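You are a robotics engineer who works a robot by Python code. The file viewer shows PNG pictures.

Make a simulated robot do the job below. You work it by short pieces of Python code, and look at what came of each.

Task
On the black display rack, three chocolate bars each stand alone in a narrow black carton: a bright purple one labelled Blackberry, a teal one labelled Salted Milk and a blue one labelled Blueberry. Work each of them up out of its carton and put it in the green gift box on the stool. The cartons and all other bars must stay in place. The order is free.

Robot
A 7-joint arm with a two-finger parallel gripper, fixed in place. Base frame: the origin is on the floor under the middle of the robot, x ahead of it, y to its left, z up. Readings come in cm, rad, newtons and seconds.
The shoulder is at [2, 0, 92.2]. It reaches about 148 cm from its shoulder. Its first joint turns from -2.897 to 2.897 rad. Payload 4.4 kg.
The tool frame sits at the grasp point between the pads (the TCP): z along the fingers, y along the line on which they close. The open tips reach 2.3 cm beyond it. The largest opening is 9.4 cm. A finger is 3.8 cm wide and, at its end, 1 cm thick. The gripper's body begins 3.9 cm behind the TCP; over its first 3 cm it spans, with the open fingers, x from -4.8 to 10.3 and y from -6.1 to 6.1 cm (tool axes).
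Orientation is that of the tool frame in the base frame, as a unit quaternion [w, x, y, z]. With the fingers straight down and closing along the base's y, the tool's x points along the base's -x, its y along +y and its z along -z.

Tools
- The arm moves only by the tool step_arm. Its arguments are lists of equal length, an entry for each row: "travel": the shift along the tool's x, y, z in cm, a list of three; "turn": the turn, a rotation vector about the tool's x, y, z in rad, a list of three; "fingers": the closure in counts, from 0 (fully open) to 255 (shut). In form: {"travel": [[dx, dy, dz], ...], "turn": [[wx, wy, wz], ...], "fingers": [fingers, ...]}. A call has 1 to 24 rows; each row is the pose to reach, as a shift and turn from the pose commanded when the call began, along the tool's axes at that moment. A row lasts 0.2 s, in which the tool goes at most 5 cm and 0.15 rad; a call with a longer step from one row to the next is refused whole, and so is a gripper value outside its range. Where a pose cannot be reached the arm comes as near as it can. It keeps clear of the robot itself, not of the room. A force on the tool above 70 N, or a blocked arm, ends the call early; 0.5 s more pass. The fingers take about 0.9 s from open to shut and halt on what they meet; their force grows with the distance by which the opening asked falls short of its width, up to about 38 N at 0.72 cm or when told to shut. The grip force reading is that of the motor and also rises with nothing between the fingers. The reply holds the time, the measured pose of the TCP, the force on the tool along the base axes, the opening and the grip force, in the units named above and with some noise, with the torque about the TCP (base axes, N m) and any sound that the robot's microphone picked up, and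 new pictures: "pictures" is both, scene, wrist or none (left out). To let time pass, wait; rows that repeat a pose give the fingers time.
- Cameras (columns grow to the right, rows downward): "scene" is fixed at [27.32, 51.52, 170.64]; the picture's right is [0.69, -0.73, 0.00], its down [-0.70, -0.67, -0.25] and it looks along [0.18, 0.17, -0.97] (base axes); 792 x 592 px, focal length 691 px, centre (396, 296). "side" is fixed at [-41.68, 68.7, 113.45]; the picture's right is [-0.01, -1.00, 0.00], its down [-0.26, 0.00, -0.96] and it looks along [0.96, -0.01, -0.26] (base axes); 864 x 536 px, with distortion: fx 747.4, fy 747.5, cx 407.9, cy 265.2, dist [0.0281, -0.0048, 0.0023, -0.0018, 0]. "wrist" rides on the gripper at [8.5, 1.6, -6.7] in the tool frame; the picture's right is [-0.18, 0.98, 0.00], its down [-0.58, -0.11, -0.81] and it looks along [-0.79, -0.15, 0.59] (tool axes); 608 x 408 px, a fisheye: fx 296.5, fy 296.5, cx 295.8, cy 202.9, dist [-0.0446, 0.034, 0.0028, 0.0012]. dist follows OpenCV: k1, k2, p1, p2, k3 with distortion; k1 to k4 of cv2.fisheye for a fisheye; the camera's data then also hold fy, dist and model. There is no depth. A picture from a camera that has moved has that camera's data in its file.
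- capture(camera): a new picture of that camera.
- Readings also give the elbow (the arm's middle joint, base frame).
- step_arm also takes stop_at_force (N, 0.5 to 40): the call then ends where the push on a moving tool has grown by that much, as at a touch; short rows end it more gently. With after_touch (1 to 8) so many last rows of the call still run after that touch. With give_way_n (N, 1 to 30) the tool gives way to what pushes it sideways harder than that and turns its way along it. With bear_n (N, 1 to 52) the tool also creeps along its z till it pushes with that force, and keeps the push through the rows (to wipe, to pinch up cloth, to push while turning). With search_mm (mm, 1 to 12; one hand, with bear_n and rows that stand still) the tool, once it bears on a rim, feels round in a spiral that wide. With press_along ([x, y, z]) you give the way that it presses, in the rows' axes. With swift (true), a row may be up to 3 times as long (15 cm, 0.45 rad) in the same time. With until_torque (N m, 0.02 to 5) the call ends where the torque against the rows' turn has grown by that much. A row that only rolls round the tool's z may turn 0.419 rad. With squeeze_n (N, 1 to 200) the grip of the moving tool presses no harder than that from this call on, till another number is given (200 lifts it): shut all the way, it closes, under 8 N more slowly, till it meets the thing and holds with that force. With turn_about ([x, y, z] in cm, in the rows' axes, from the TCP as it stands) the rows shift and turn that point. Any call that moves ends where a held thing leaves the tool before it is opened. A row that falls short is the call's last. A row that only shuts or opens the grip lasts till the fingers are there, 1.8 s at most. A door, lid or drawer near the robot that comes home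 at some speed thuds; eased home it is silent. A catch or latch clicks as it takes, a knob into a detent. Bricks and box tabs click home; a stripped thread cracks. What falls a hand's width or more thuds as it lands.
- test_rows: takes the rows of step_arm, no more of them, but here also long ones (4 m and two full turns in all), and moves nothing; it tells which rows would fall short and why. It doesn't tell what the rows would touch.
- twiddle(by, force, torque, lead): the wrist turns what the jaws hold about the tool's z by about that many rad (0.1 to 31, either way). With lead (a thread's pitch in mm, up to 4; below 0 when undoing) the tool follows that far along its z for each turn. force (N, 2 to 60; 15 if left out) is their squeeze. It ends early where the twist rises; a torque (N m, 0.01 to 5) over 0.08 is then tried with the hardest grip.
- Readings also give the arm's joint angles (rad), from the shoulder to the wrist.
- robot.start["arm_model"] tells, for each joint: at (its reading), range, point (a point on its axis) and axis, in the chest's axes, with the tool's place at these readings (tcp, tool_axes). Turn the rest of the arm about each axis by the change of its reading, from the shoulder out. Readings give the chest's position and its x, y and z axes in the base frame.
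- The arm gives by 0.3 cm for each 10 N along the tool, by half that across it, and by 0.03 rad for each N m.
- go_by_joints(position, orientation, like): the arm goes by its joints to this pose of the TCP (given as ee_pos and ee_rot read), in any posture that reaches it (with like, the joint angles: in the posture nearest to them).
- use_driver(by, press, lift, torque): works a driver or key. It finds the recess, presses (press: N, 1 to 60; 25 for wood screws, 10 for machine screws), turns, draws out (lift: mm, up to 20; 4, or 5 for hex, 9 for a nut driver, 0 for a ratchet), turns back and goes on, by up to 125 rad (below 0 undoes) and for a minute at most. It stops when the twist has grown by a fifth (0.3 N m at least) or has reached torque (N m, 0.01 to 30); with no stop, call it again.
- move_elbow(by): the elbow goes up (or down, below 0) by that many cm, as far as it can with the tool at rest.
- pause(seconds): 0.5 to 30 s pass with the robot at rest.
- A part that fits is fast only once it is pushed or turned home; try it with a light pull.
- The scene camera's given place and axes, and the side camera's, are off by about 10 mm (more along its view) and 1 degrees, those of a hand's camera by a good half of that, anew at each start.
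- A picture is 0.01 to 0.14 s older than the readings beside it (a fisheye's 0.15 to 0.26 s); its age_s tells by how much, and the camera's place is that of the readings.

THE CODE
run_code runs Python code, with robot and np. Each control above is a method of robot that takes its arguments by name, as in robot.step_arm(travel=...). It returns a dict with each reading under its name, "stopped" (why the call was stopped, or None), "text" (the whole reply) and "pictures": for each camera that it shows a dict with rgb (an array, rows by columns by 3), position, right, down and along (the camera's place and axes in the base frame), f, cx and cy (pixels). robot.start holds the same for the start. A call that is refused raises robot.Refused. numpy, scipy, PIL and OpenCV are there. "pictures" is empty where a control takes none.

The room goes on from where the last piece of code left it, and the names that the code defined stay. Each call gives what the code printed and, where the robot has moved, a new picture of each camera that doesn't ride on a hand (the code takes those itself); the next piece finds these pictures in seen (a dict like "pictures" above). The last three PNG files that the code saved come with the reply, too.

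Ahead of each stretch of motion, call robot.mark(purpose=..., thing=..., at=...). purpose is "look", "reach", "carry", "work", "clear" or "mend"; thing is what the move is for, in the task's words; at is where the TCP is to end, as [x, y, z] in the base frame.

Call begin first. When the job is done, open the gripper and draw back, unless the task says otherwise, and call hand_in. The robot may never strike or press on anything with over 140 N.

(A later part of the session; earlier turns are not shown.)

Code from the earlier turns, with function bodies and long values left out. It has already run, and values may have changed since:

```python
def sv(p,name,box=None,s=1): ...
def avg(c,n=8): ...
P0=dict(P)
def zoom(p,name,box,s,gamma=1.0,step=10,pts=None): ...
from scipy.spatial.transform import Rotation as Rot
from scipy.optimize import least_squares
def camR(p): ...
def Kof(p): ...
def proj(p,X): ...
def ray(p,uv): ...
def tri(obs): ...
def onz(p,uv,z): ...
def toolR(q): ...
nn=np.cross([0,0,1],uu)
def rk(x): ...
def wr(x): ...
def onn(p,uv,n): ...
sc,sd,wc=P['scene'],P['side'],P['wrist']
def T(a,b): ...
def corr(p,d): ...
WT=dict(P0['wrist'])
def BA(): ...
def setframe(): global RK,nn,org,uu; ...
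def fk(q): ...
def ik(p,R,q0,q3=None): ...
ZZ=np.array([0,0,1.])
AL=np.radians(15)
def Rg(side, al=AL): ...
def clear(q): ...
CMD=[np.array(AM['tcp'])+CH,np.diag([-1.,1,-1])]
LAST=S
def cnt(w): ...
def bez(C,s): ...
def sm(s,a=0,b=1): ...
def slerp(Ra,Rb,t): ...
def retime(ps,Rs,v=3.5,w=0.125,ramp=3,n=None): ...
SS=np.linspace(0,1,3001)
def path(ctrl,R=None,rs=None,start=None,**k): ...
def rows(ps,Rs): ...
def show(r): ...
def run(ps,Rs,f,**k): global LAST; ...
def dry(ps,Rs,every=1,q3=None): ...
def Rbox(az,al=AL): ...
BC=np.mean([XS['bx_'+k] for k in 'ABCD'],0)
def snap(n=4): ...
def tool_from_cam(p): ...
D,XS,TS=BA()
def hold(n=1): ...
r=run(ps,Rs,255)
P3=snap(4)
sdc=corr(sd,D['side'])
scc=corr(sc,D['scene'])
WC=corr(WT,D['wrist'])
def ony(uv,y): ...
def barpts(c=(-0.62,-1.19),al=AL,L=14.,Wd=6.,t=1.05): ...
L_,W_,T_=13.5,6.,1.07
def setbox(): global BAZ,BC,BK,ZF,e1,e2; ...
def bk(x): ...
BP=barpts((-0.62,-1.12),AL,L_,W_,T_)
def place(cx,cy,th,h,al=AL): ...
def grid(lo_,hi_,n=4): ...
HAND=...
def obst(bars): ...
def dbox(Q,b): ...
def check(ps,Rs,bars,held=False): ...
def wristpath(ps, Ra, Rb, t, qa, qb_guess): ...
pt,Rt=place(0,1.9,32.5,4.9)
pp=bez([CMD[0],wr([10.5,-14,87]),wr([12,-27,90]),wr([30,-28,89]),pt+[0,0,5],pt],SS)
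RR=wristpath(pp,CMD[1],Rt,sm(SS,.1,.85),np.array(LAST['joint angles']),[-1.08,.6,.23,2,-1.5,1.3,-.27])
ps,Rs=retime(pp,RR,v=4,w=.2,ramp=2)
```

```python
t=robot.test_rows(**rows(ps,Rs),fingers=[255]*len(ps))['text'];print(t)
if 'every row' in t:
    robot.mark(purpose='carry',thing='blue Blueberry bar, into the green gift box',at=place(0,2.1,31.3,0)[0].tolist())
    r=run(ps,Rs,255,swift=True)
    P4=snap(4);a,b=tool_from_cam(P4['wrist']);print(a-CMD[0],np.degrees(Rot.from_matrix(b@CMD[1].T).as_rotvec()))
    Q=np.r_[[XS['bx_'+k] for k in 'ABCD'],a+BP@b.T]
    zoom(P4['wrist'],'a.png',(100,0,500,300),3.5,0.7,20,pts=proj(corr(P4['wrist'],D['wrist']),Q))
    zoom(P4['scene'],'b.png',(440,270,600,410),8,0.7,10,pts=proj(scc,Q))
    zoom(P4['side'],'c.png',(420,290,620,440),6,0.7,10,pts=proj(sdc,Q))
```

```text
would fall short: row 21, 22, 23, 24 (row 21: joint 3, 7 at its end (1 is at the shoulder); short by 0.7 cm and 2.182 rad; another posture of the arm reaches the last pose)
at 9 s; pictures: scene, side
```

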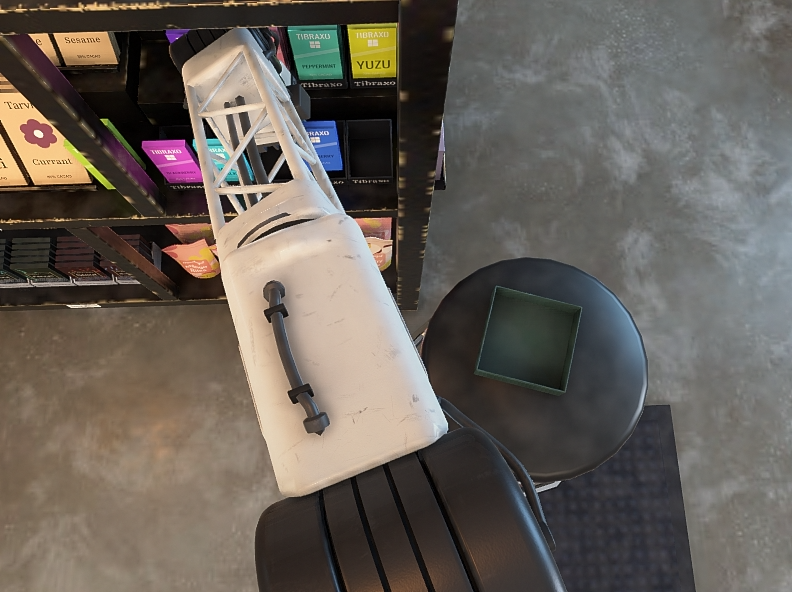

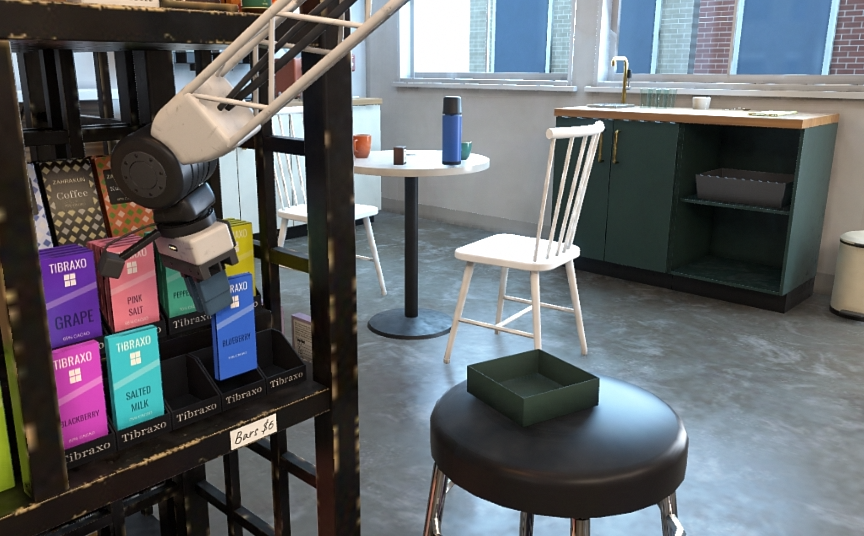

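```python
print(np.array(rows(ps,Rs)['turn'])[18:])
def rows(ps,Rs):
    v=Rot.from_matrix(CMD[1].T@Rs).as_rotvec()
    for i in range(1,len(v)):
        n=np.linalg.norm(v[i])
        if n>1e-6:
            alt=v[i]*(1-2*np.pi/n)
            if np.linalg.norm(alt-v[i-1])<np.linalg.norm(v[i]-v[i-1]):v[i]=alt
    return dict(travel=((ps-CMD[0])@CMD[1]).tolist(),turn=v.tolist())
tv=np.array(rows(ps,Rs)['turn']);print(tv[18:],np.linalg.norm(np.diff(tv,axis=0),axis=1))
print(robot.test_rows(**rows(ps,Rs),fingers=[255]*len(ps))['text'])
```

```text
[[ 1.23 -0.45 -2.53]
 [ 1.37 -0.42 -2.67]
 [-1.47  0.36  2.68]
 [-1.46  0.29  2.54]
 [-1.46  0.29  2.54]
 [-1.46  0.29  2.54]]
[[ 1.23 -0.45 -2.53]
 [ 1.37 -0.42 -2.67]
 [ 1.53 -0.38 -2.79]
 [ 1.66 -0.33 -2.88]
 [ 1.66 -0.33 -2.88]
 [ 1.66 -0.33 -2.88]] [0.   0.01 0.09 0.16 0.18 0.19 0.19 0.19 0.19 0.19 0.19 0.19 0.19 0.19 0.2  0.19 0.2  0.2  0.2  0.2  0.16 0.   0.  ]
every row is in reach
at 9 s; pictures: scene, side
```

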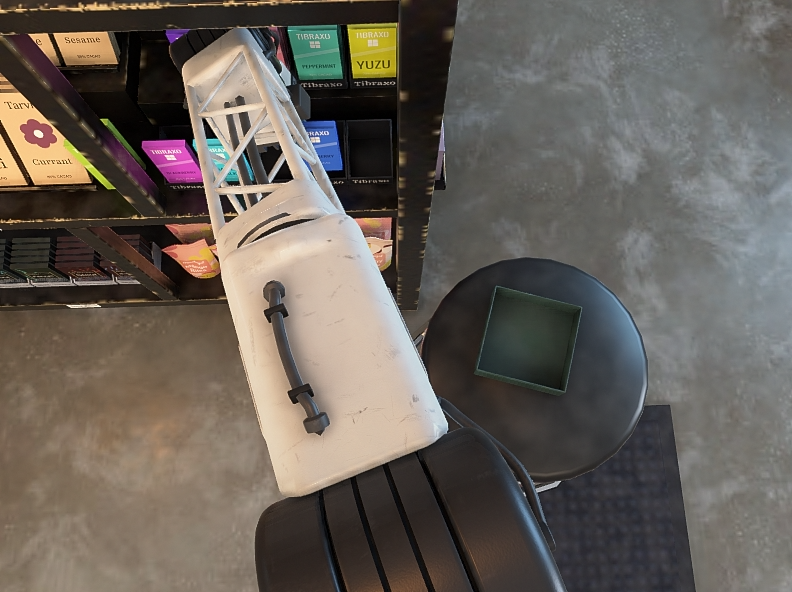

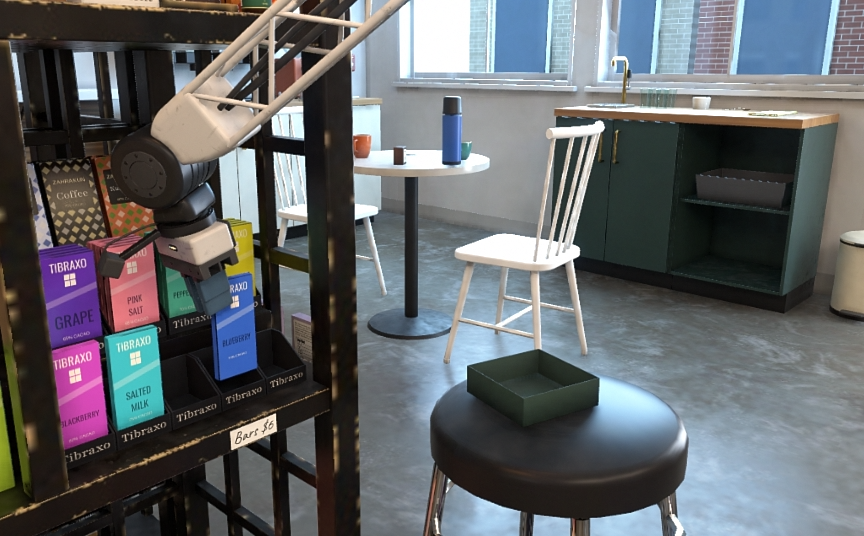

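```python
pt,Rt=place(0,1.9,32.5,5.3)
pp=bez([CMD[0],wr([10.5,-14,87]),wr([12,-27,90]),wr([30,-28,89]),pt+[0,0,4.5],pt],SS)
RR=wristpath(pp,CMD[1],Rt,sm(SS,.1,.88),np.array(LAST['joint angles']),[-1.08,.6,.23,2,-1.5,1.3,-.27])
ps,Rs=retime(pp,RR,v=3.6,w=.205,ramp=2,n=24)
robot.mark(purpose='carry',thing='blue Blueberry bar, into the green gift box',at=place(0,2.1,31.3,0)[0].tolist())
r=run(ps,Rs,255,swift=True)
def lookbox():
    global a,b
    Pn=snap(4);a,b=tool_from_cam(Pn['wrist']);print('cam-pose err',a-CMD[0],np.degrees(Rot.from_matrix(b@CMD[1].T).as_rotvec()))
    Q=np.r_[[XS['bx_'+k] for k in 'ABCD'],a+BP@b.T]
    zoom(Pn['wrist'],'a.png',(100,0,500,300),3.5,0.7,20,pts=proj(corr(Pn['wrist'],D['wrist']),Q))
    zoom(Pn['scene'],'b.png',(440,270,600,410),8,0.7,10,pts=proj(scc,Q))
    zoom(Pn['side'],'c.png',(420,290,620,440),6,0.7,10,pts=proj(sdc,Q))
    return Pn
P4=lookbox()
```

```text
t 14.4 stop None pos [51.45, 53.38, 79.98] rk [ 39.12 -26.37  79.98] err [-0.03 -0.05 -0.01] [-0.05  0.11  0.14] 
  F [0.2, -0.4, -0.7] [0.02, 0.03, -0.03] w 1.07 20.0 q [-1.061, 0.487, 0.349, 1.946, -1.478, 1.323, -0.375] []
cam-pose err [-0.08 -0.13 -0.21] [-0.19  0.11 -0.13]
at 14 s; pictures: scene, side, a.png, b.png, c.png
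```

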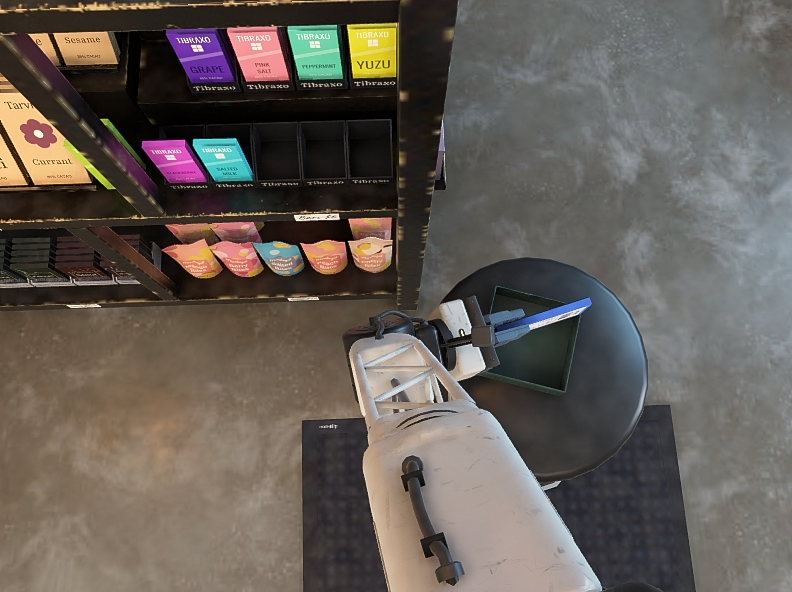

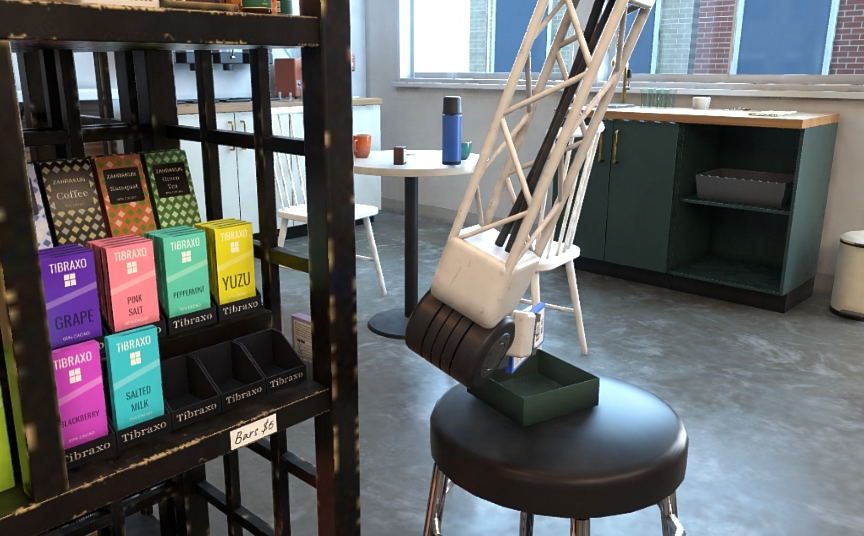

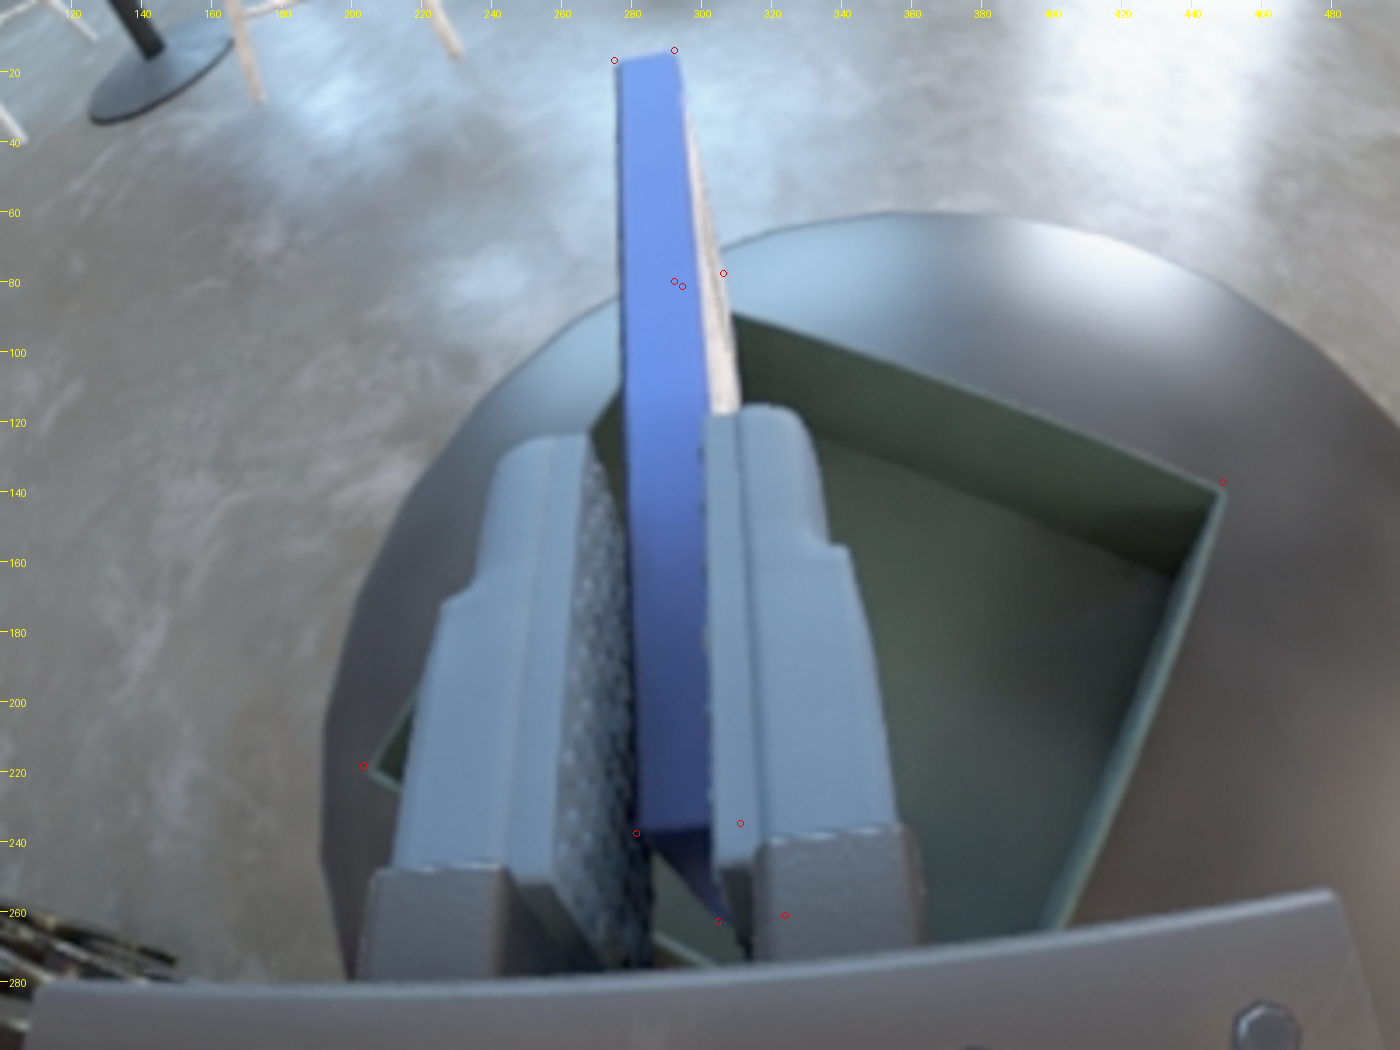

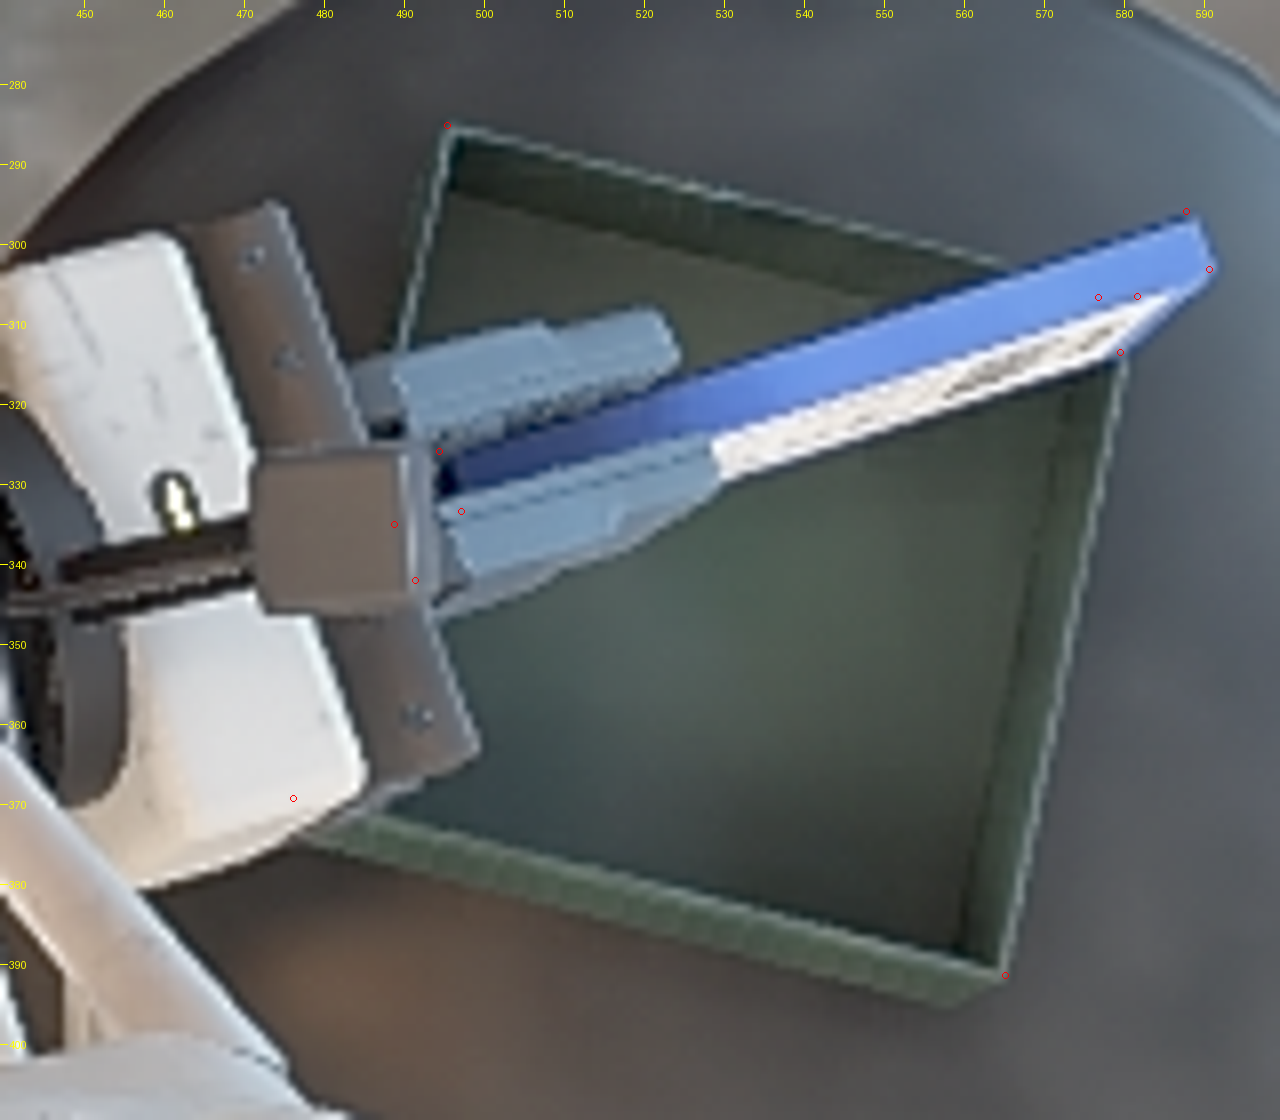

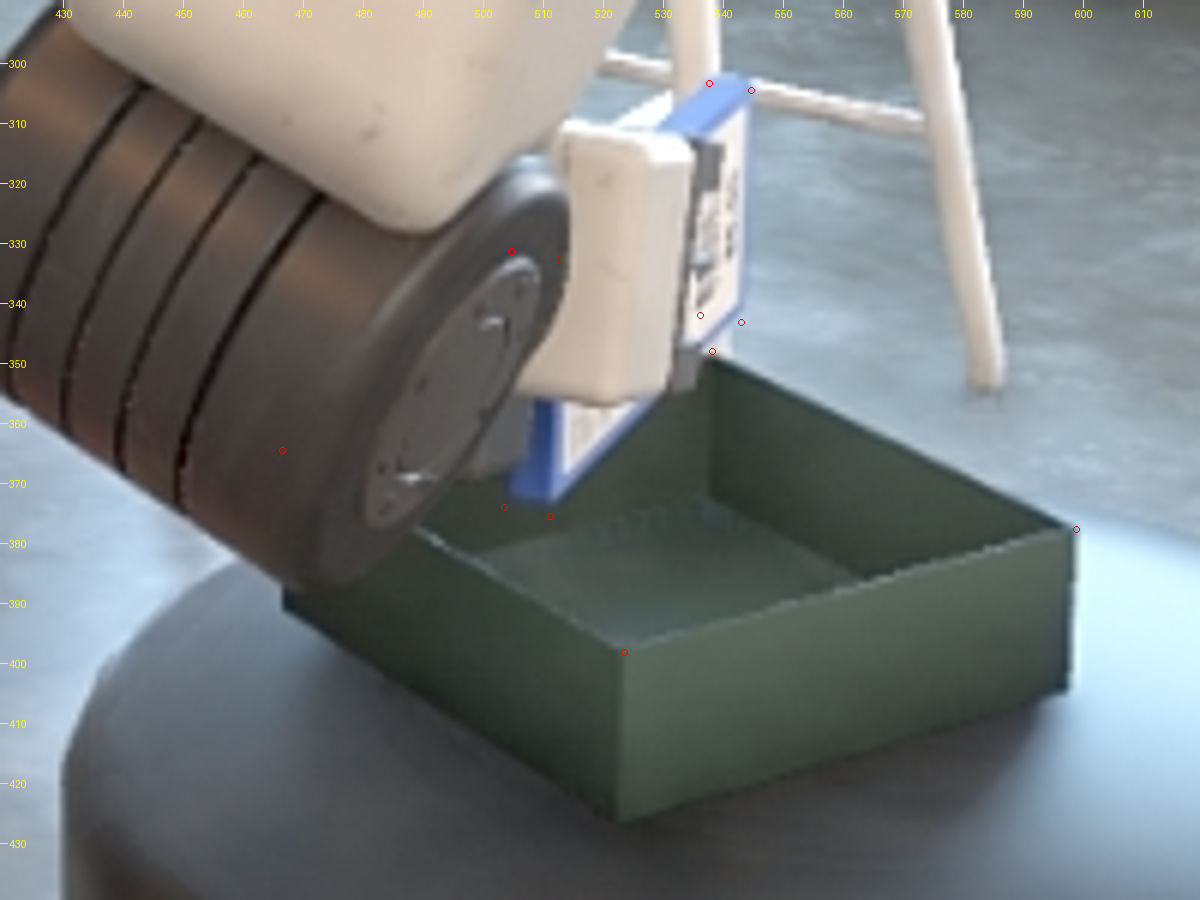

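```python
def boxc(k,h=6.46,z=0):
    s={'A':(-1,1),'B':(1,1),'C':(1,-1),'D':(-1,-1)}[k];return BC+e1*s[0]*h+e2*s[1]*h+ZZ*z
def fitlocal(obs,c0=(-0.62,-1.12),al0=AL):
    def un(x):
        return CMD[0]+x[:3],Rot.from_rotvec(x[3:6]).as_matrix()@CMD[1],barpts(np.array(c0)+x[6:8],al0+x[8],L_+x[9],W_,T_)
    def f(x,v=False):
        p,R,B=un(x);r=[]
        for cam,what,uv in obs:
            if isinstance(what,int):Xw=p+R@B[what]
            elif isinstance(what,str):Xw=boxc(what)
            elif isinstance(what,np.ndarray):Xw=what
            else:Xw=p+R@(TS[what[0]]*[1,what[1],1])
            e=(proj(WC,(Xw-p)@R) if cam=='wrist' else proj({'scene':scc,'side':sdc}[cam],Xw))[0]-uv
            if v:print(cam,what,e.round(1),end='; ')
            r+=list(e/(.8 if cam=='wrist' else .4))
        return np.r_[r,x[:3]/.3,x[3:6]/.008,x[6:8]/.15,x[8]/.015,x[9]/.05]
    s=least_squares(f,np.zeros(10));f(s.x,True);print('\nfit',s.x[:3],np.degrees(s.x[3:6]),s.x[6:8],np.degrees(s.x[8]),s.x[9])
    p,R,B=un(s.x);print(bk(p+B@R.T));return p,R,B,s.x
pv,Rv,BPv,xv=fitlocal([('scene',('b2',-1),(471.3,301.5)),('scene',('b1',-1),(475.8,314.2)),('scene',('b2',1),(491.7,359)),
('scene',4,(589,296.3)),('scene',5,(591.8,303.2)),('scene',7,(580,313.8)),
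('side',4,(537.8,301.5)),('side',5,(544.5,302.8)),('side',7,(543.2,341.5)),('side',2,(504.3,372)),('side',3,(511.7,373.5)),
('wrist','A',(203.5,220)),('wrist','C',(450.3,139.7)),('wrist',4,(275.6,17.5)),('wrist',5,(293,14.2)),('wrist',0,(281.5,238))])
Q=np.array([boxc(k,h,z) for k in 'ABCD' for h,z in((6.46,0),(6.2,0),(6.2,-3.7))])
zoom(P4['wrist'],'a.png',(400,115,470,185),14,0.7,10,pts=proj(WC,(Q-pv)@Rv))
```

```text
scene ('b2', -1) [-0.4 -0.1]; scene ('b1', -1) [-0.3 -0. ]; scene ('b2', 1) [ 0.3 -0. ]; scene 4 [-0.4 -0.4]; scene 5 [-0.2 -0.1]; scene 7 [ 0.1 -0.6]; side 4 [0.4 0.4]; side 5 [0.8 0.2]; side 7 [0.1 0.2]; side 2 [-0.1  0. ]; side 3 [0.2 0. ]; wrist A [0.9 0.2]; wrist C [-0.9  0.6]; wrist 4 [-0.7 -0.4]; wrist 5 [-0.8 -0.2]; wrist 0 [-0.5  0.3]; 
fit [-0.04 -0.28  0.01] [ 0.25 -0.05  0.09] [ 0.05 -0.06] -0.14459264283699805 -0.028506919352231177
[[-5.8  -1.47  7.63]
 [-5.22 -2.37  7.63]
 [-5.83 -1.46  1.63]
 [-5.25 -2.36  1.63]
 [ 5.55  5.79  7.58]
 [ 6.13  4.88  7.57]
 [ 5.52  5.79  1.58]
 [ 6.1   4.89  1.57]]
at 14 s; pictures: a.png
```

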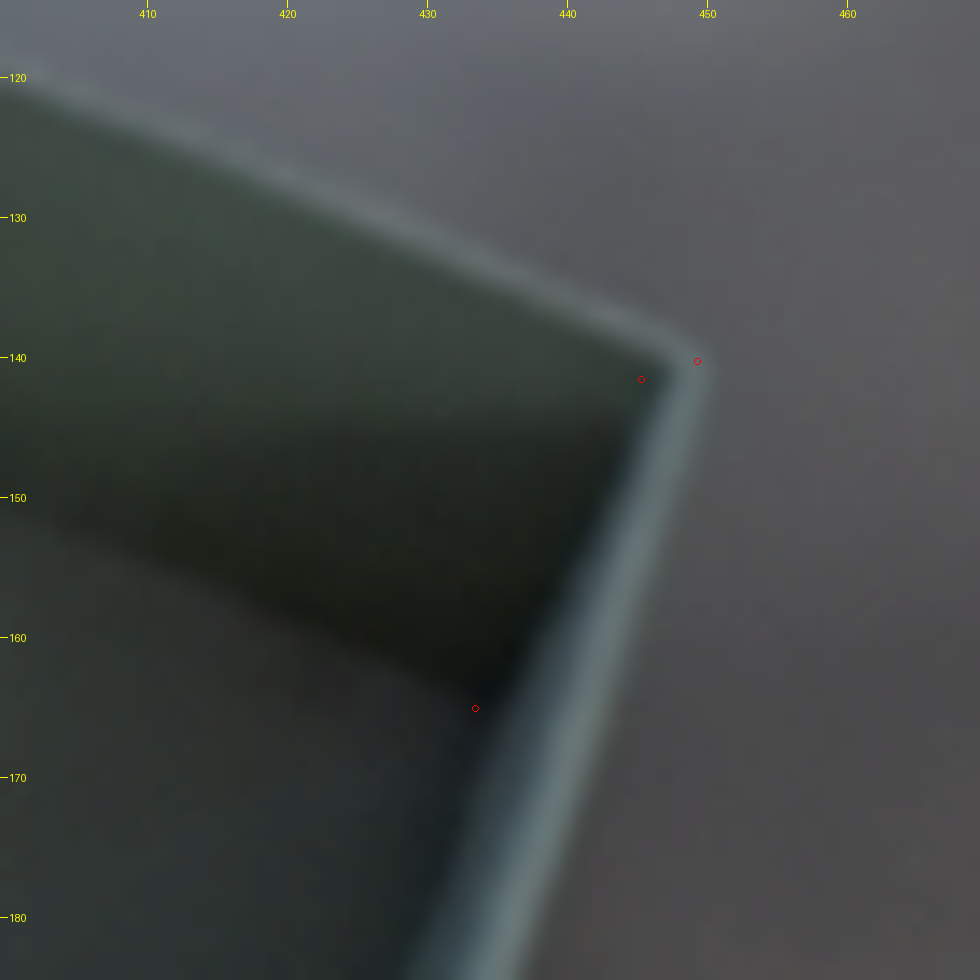

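```python
BP=BPv
def alof(B): e=B[4]-B[0];return np.arctan2(e[0],e[2])
def aim(cx,cy,th,h):
    p,R=place(cx,cy,th,h,alof(BP));return p-xv[:3],Rot.from_rotvec(-xv[3:6]).as_matrix()@R
hs=[4.9,4.4,3.9,3.4,2.9,2.4,1.9,1.4,1.0,.7,.45,.25,.1,0,-.08]
c0=bk(pv+Rv@BP.mean(0))
G=[aim(*(np.array([c0[0],c0[1],32.6])+(np.array([0,1.97,32.1])-[c0[0],c0[1],32.6])*min(1,(i+1)/2)),h) for i,h in enumerate(hs)]
r=run(np.array([g[0] for g in G]),np.array([g[1] for g in G]),255,stop_at_force=2.5)
P5=lookbox()
```

```text
t 17.8 stop stopped in row 14: the force on the tool changed by as much as was asked; the commanded pose now lies on the row's line, as far along as the tool got pos [51.76, 53.77, 74.75] rk [ 39.06 -25.87  74.75] err [0. 0. 0.] [0. 0. 0.] 
  F [-0.5, -0.7, 1.0] [0.01, 0.09, 0.01] w 1.07 20.3 q [-1.061, 0.553, 0.377, 1.904, -1.487, 1.326, -0.326] []
time_s: 17.8
ee_pos: [51.76, 53.77, 74.75]
ee_rot: [0.159, 0.767, -0.199, 0.589]
force: [-0.5, -0.7, 1.0]
wrist_torque: [0.01, 0.09, 0.01]
grip_width: 1.07
finger_force: 20.3
joint angles: [-1.061, 0.553, 0.377, 1.904, -1.487, 1.326, -0.326]
elbow: [25.17, 41.87, 137.4]
joints allow a turn about the tool's z of: [3.491, -2.618]
chest position: [-0.0, 0.05, 92.29]
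chest axes: [[1.0, 0.0, 0.0], [0.0, 1.0, 0.0], [0.0, 0.0, 1.0]]
stopped in row 14: the force on the tool changed by as much as was asked; the commanded pose now lies on the row's line, as far along as the tool got
cam-pose err [-0.2  -0.14 -0.14] [-0.   -0.05 -0.02]
at 18 s; pictures: scene, side, a.png, b.png, c.png
```

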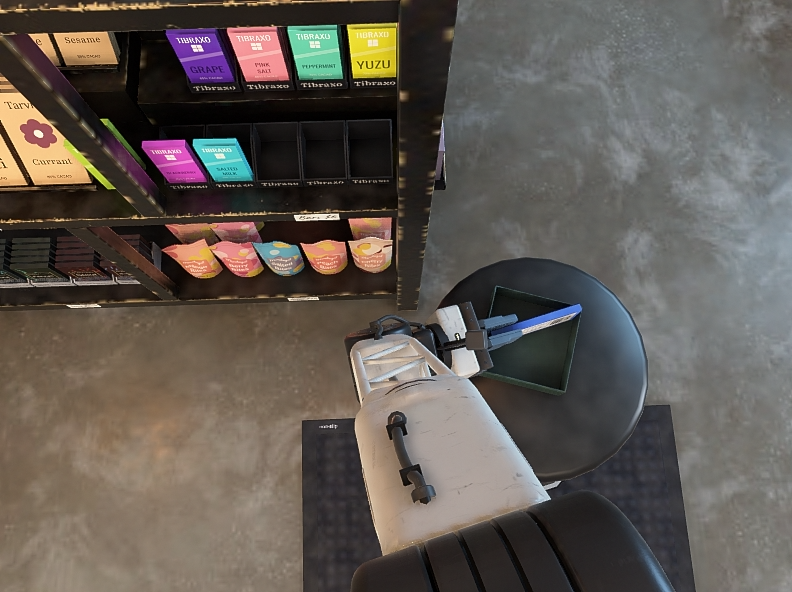

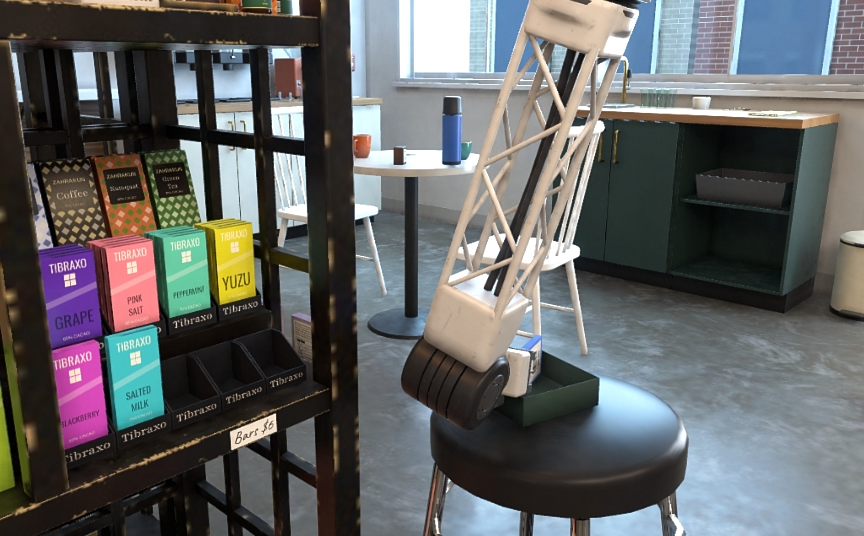

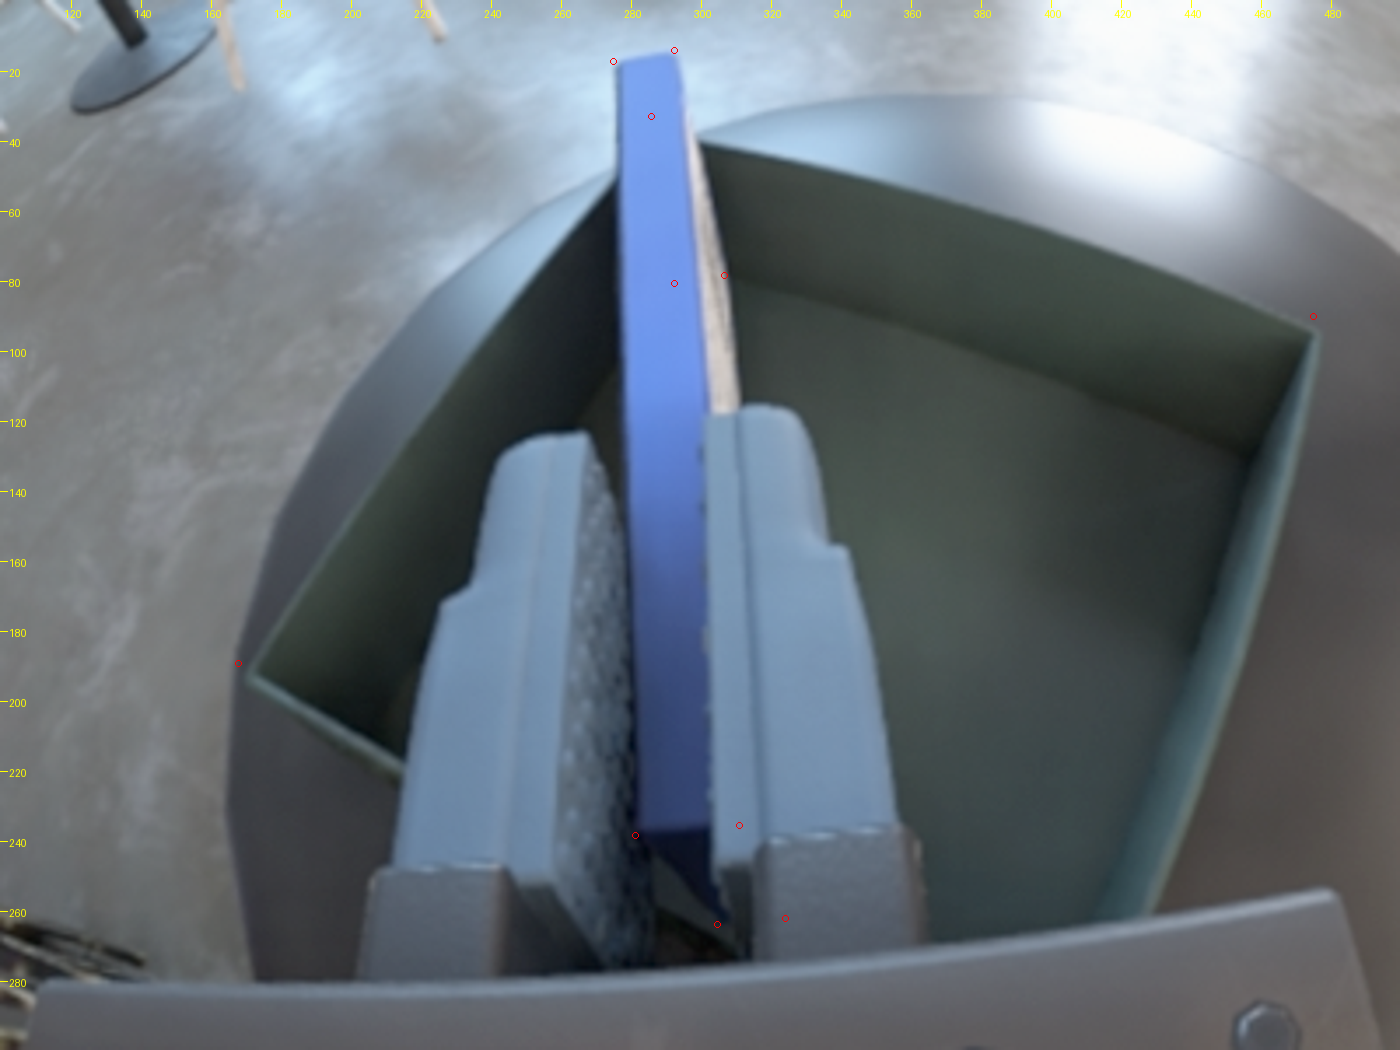

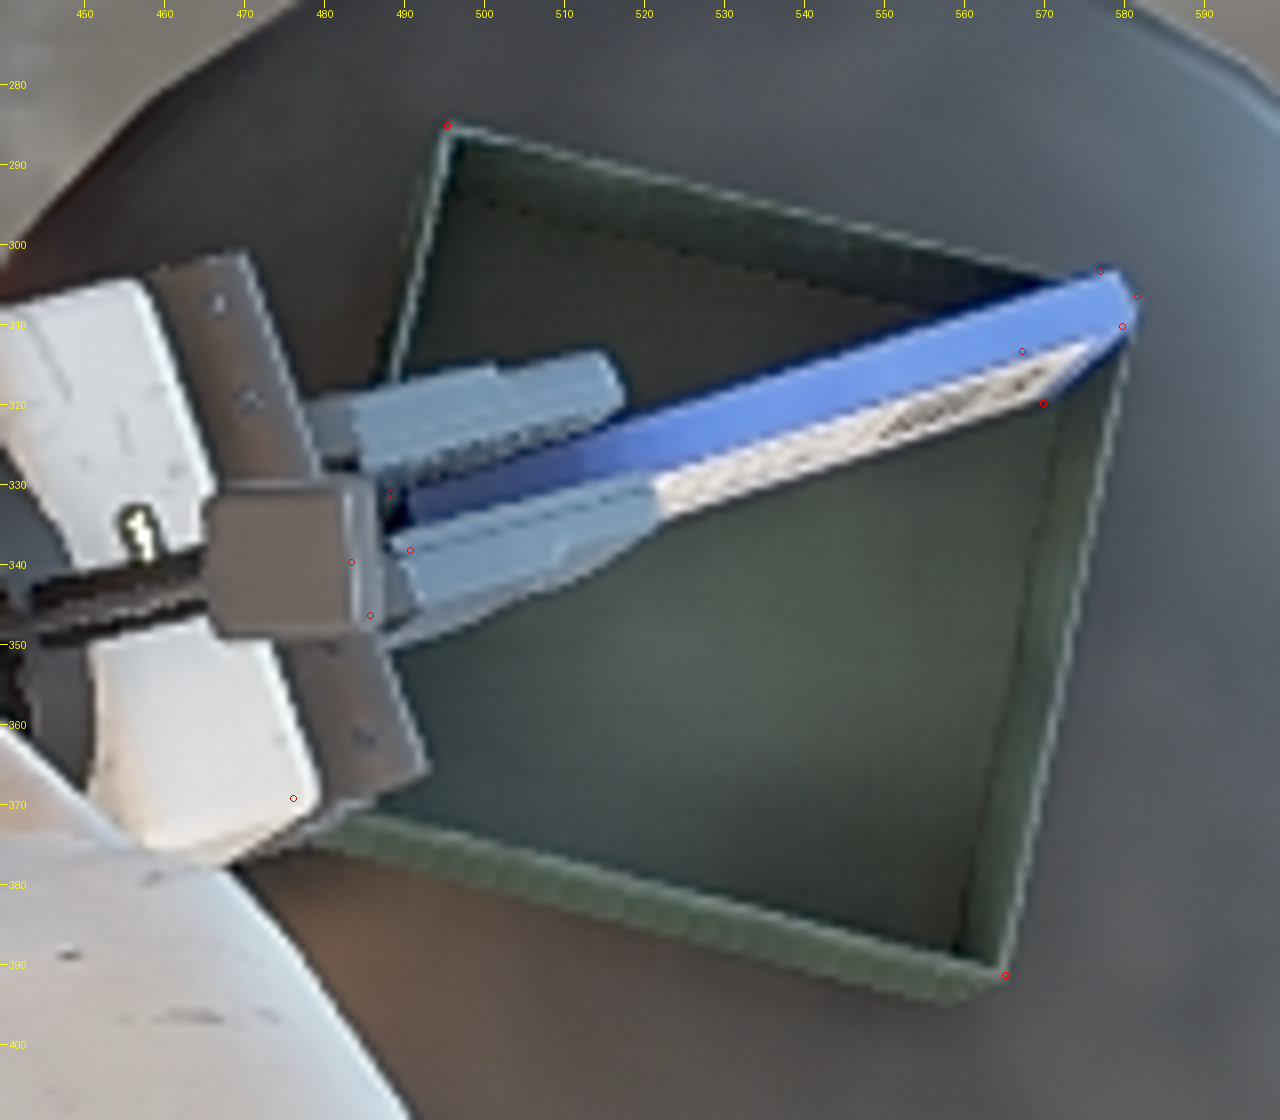

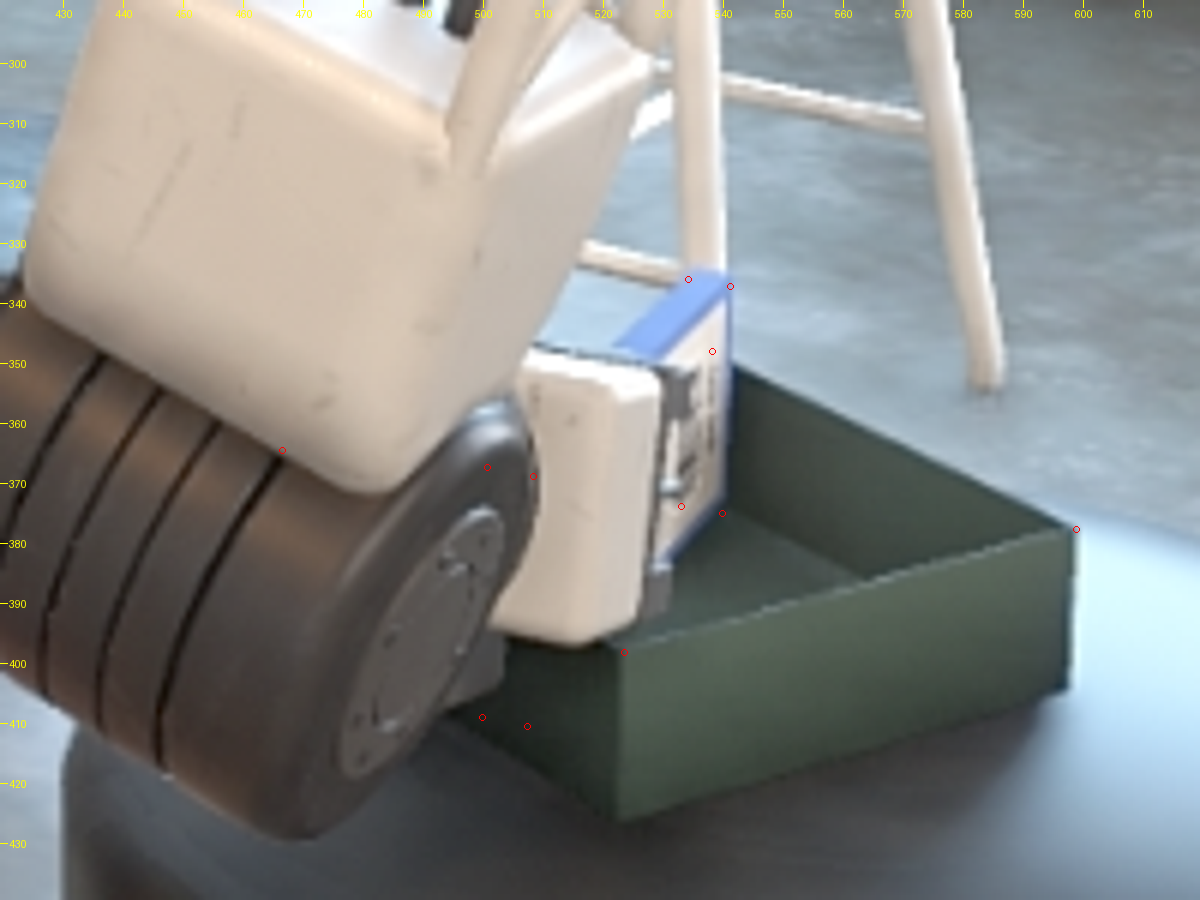

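```python
CMD[0]=G[12][0].copy();CMD[0][2]=r['ee_pos'][2];CMD[1]=G[12][1].copy();print(CMD[0],G[12][0],G[13][0])
xv1=xv.copy()
robot.mark(purpose='clear',thing='blue Blueberry bar',at=(CMD[0]+[0,0,4]).tolist())
r=run(*hold(1),cnt(2.8))
P6=lookbox()
def cat(*A): return np.concatenate([a[0] for a in A]),np.concatenate([a[1] for a in A])
def toback(ug,n=.55):
    pre=wr([ug+3.7,n,83.6])
    pp=bez([CMD[0],CMD[0]+[0,0,6],CMD[0]+[0,0,12],wr([25,-28,89]),wr([pre_u(ug),-24,86]),wr([ug+3.7,-12,84]),pre],SS)
    RR=wristpath(pp,CMD[1],Rg(1),sm(SS,.12,.85),np.array(LAST['joint angles']),[-1.11,.7,.23,1.26,.32,.89,-1.44])
    A=retime(pp,RR,v=4.4,w=.135,ramp=2)
    B=path([wr([ug,n,81.5])],start=[pre,Rg(1)],v=1.8,ramp=1,n=3)
    return cat(A,B),len(A[0])
def pre_u(ug): return ug+6
(ps,Rs),na=toback(3.36);print(len(ps),na)
check(ps,Rs,'pt')
print(robot.test_rows(**rows(ps[:24],Rs[:24]),fingers=[150]*len(ps[:24]))['text'])
```

```text
[51.66 53.74 74.75] [51.66 53.74 74.72] [51.66 53.74 74.62]
t 18.6 stop None pos [51.76, 53.77, 74.75] rk [ 39.06 -25.87  74.75] err [0.1  0.03 0.  ] [-0.24  0.18 -0.07] 
  F [0.0, -0.3, -0.5] [-0.04, -0.02, 0.05] w 2.75 0.2 q [-1.061, 0.552, 0.377, 1.904, -1.487, 1.326, -0.326] []
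cam-pose err [-0.1  -0.1  -0.14] [-0.24  0.14 -0.1 ]
23 20
0 [ 39.  -26.   76.5] [-1.48  1.33 -0.34]  [(1.9, 'fing', 'box'), (2.7, 'body', 'box'), (2.9, 'motor', 'box')]
1 [ 38.3 -26.   79.8] [-1.46  1.33 -0.39]  [(5.2, 'fing', 'box'), (5.7, 'motor', 'box'), (6.0, 'body', 'box')]
2 [ 36.4 -26.1  82.5] [-1.31  1.33 -0.49]  [(7.7, 'fing', 'box'), (9.6, 'body', 'box'), (9.8, 'motor', 'box')]
3 [ 34.4 -26.1  83.8] [-1.16  1.32 -0.58]  [(9.1, 'fing', 'box'), (12.3, 'body', 'box'), (12.7, 'fing', 'stool')]
4 [ 32.4 -25.9  84.7] [-1.01  1.3  -0.67]  [(10.4, 'fing', 'box'), (13.3, 'fing', 'stool'), (14.7, 'body', 'postR')]
5 [ 30.4 -25.7  85.3] [-0.87  1.28 -0.74]  [(11.8, 'fing', 'box'), (13.8, 'fing', 'stool'), (13.9, 'body', 'postR')]
6 [ 28.4 -25.4  85.7] [-0.74  1.25 -0.81]  [(13.2, 'body', 'postR'), (13.2, 'wrist', 'postR'), (13.5, 'fing', 'box')]
7 [ 26.3 -25.   86. ] [-0.61  1.21 -0.87]  [(12.5, 'wrist', 'postR'), (12.6, 'body', 'postR'), (14.5, 'fing', 'stool')]
8 [ 24.3 -24.4  86.2] [-0.49  1.16 -0.94]  [(11.9, 'wrist', 'postR'), (12.1, 'body', 'postR'), (14.5, 'fing', 'postR')]
9 [ 22.2 -23.8  86.3] [-0.37  1.11 -1.  ]  [(11.3, 'wrist', 'postR'), (11.7, 'body', 'postR'), (13.3, 'wrist', 'upper')]
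10 [ 20.1 -22.9  86.3] [-0.25  1.05 -1.07]  [(10.7, 'wrist', 'postR'), (11.4, 'body', 'postR'), (12.4, 'wrist', 'upper')]
11 [ 18.  -21.8  86.2] [-0.13  0.98 -1.15]  [(10.0, 'wrist', 'postR'), (11.1, 'body', 'postR'), (11.9, 'wrist', 'upper')]
12 [ 15.9 -20.5  86. ] [-0.01  0.91 -1.23]  [(9.3, 'wrist', 'postR'), (10.9, 'body', 'postR'), (11.7, 'wrist', 'upper')]
13 [ 13.7 -18.7  85.7] [ 0.12  0.84 -1.33]  [(8.5, 'wrist', 'postR'), (10.6, 'body', 'postR'), (11.7, 'cam', 'postR')]
14 [ 11.5 -16.2  85.3] [ 0.25  0.79 -1.43]  [(7.6, 'wrist', 'postR'), (9.7, 'cam', 'postR'), (10.5, 'body', 'postR')]
15 [  9.4 -12.8  84.8] [ 0.35  0.76 -1.5 ]  [(6.8, 'wrist', 'postR'), (7.0, 'cam', 'postR'), (9.6, 'fore', 'upper')]
16 [ 8.  -8.8 84.3] [ 0.36  0.78 -1.5 ]  [(4.6, 'cam', 'postR'), (6.0, 'fing', 'bart'), (6.8, 'wrist', 'postR')]
17 [ 7.3 -4.6 83.9] [ 0.34  0.83 -1.49]  [(2.2, 'fing', 'bart'), (4.4, 'cam', 'postR'), (5.3, 'fore', 'upper')]
18 [ 7.1 -1.2 83.7] [ 0.33  0.87 -1.48]  [(1.6, 'fing', 'bart'), (3.7, 'fore', 'upper'), (4.6, 'cam', 'postR')]
19 [ 7.1  0.6 83.6] [ 0.33  0.89 -1.47]  [(1.7, 'fing', 'bart'), (3.0, 'fore', 'upper'), (4.7, 'cam', 'postR')]
20 [ 6.   0.5 83. ] [ 0.33  0.88 -1.47]  [(0.8, 'fing', 'bart'), (3.4, 'fore', 'upper'), (5.0, 'body', 'bart')]
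21 [ 4.4  0.5 82.1] [ 0.33  0.88 -1.45]  [(0.6, 'fing', 'bart'), (3.8, 'body', 'bart'), (4.1, 'fore', 'upper')]
22 [ 3.4  0.6 81.5] [ 0.33  0.87 -1.44]  [(0.6, 'fing', 'bart'), (3.0, 'body', 'bart'), (3.8, 'fing', 'cart')]
every row is in reach
at 19 s; pictures: scene, side, a.png, b.png, c.png
```

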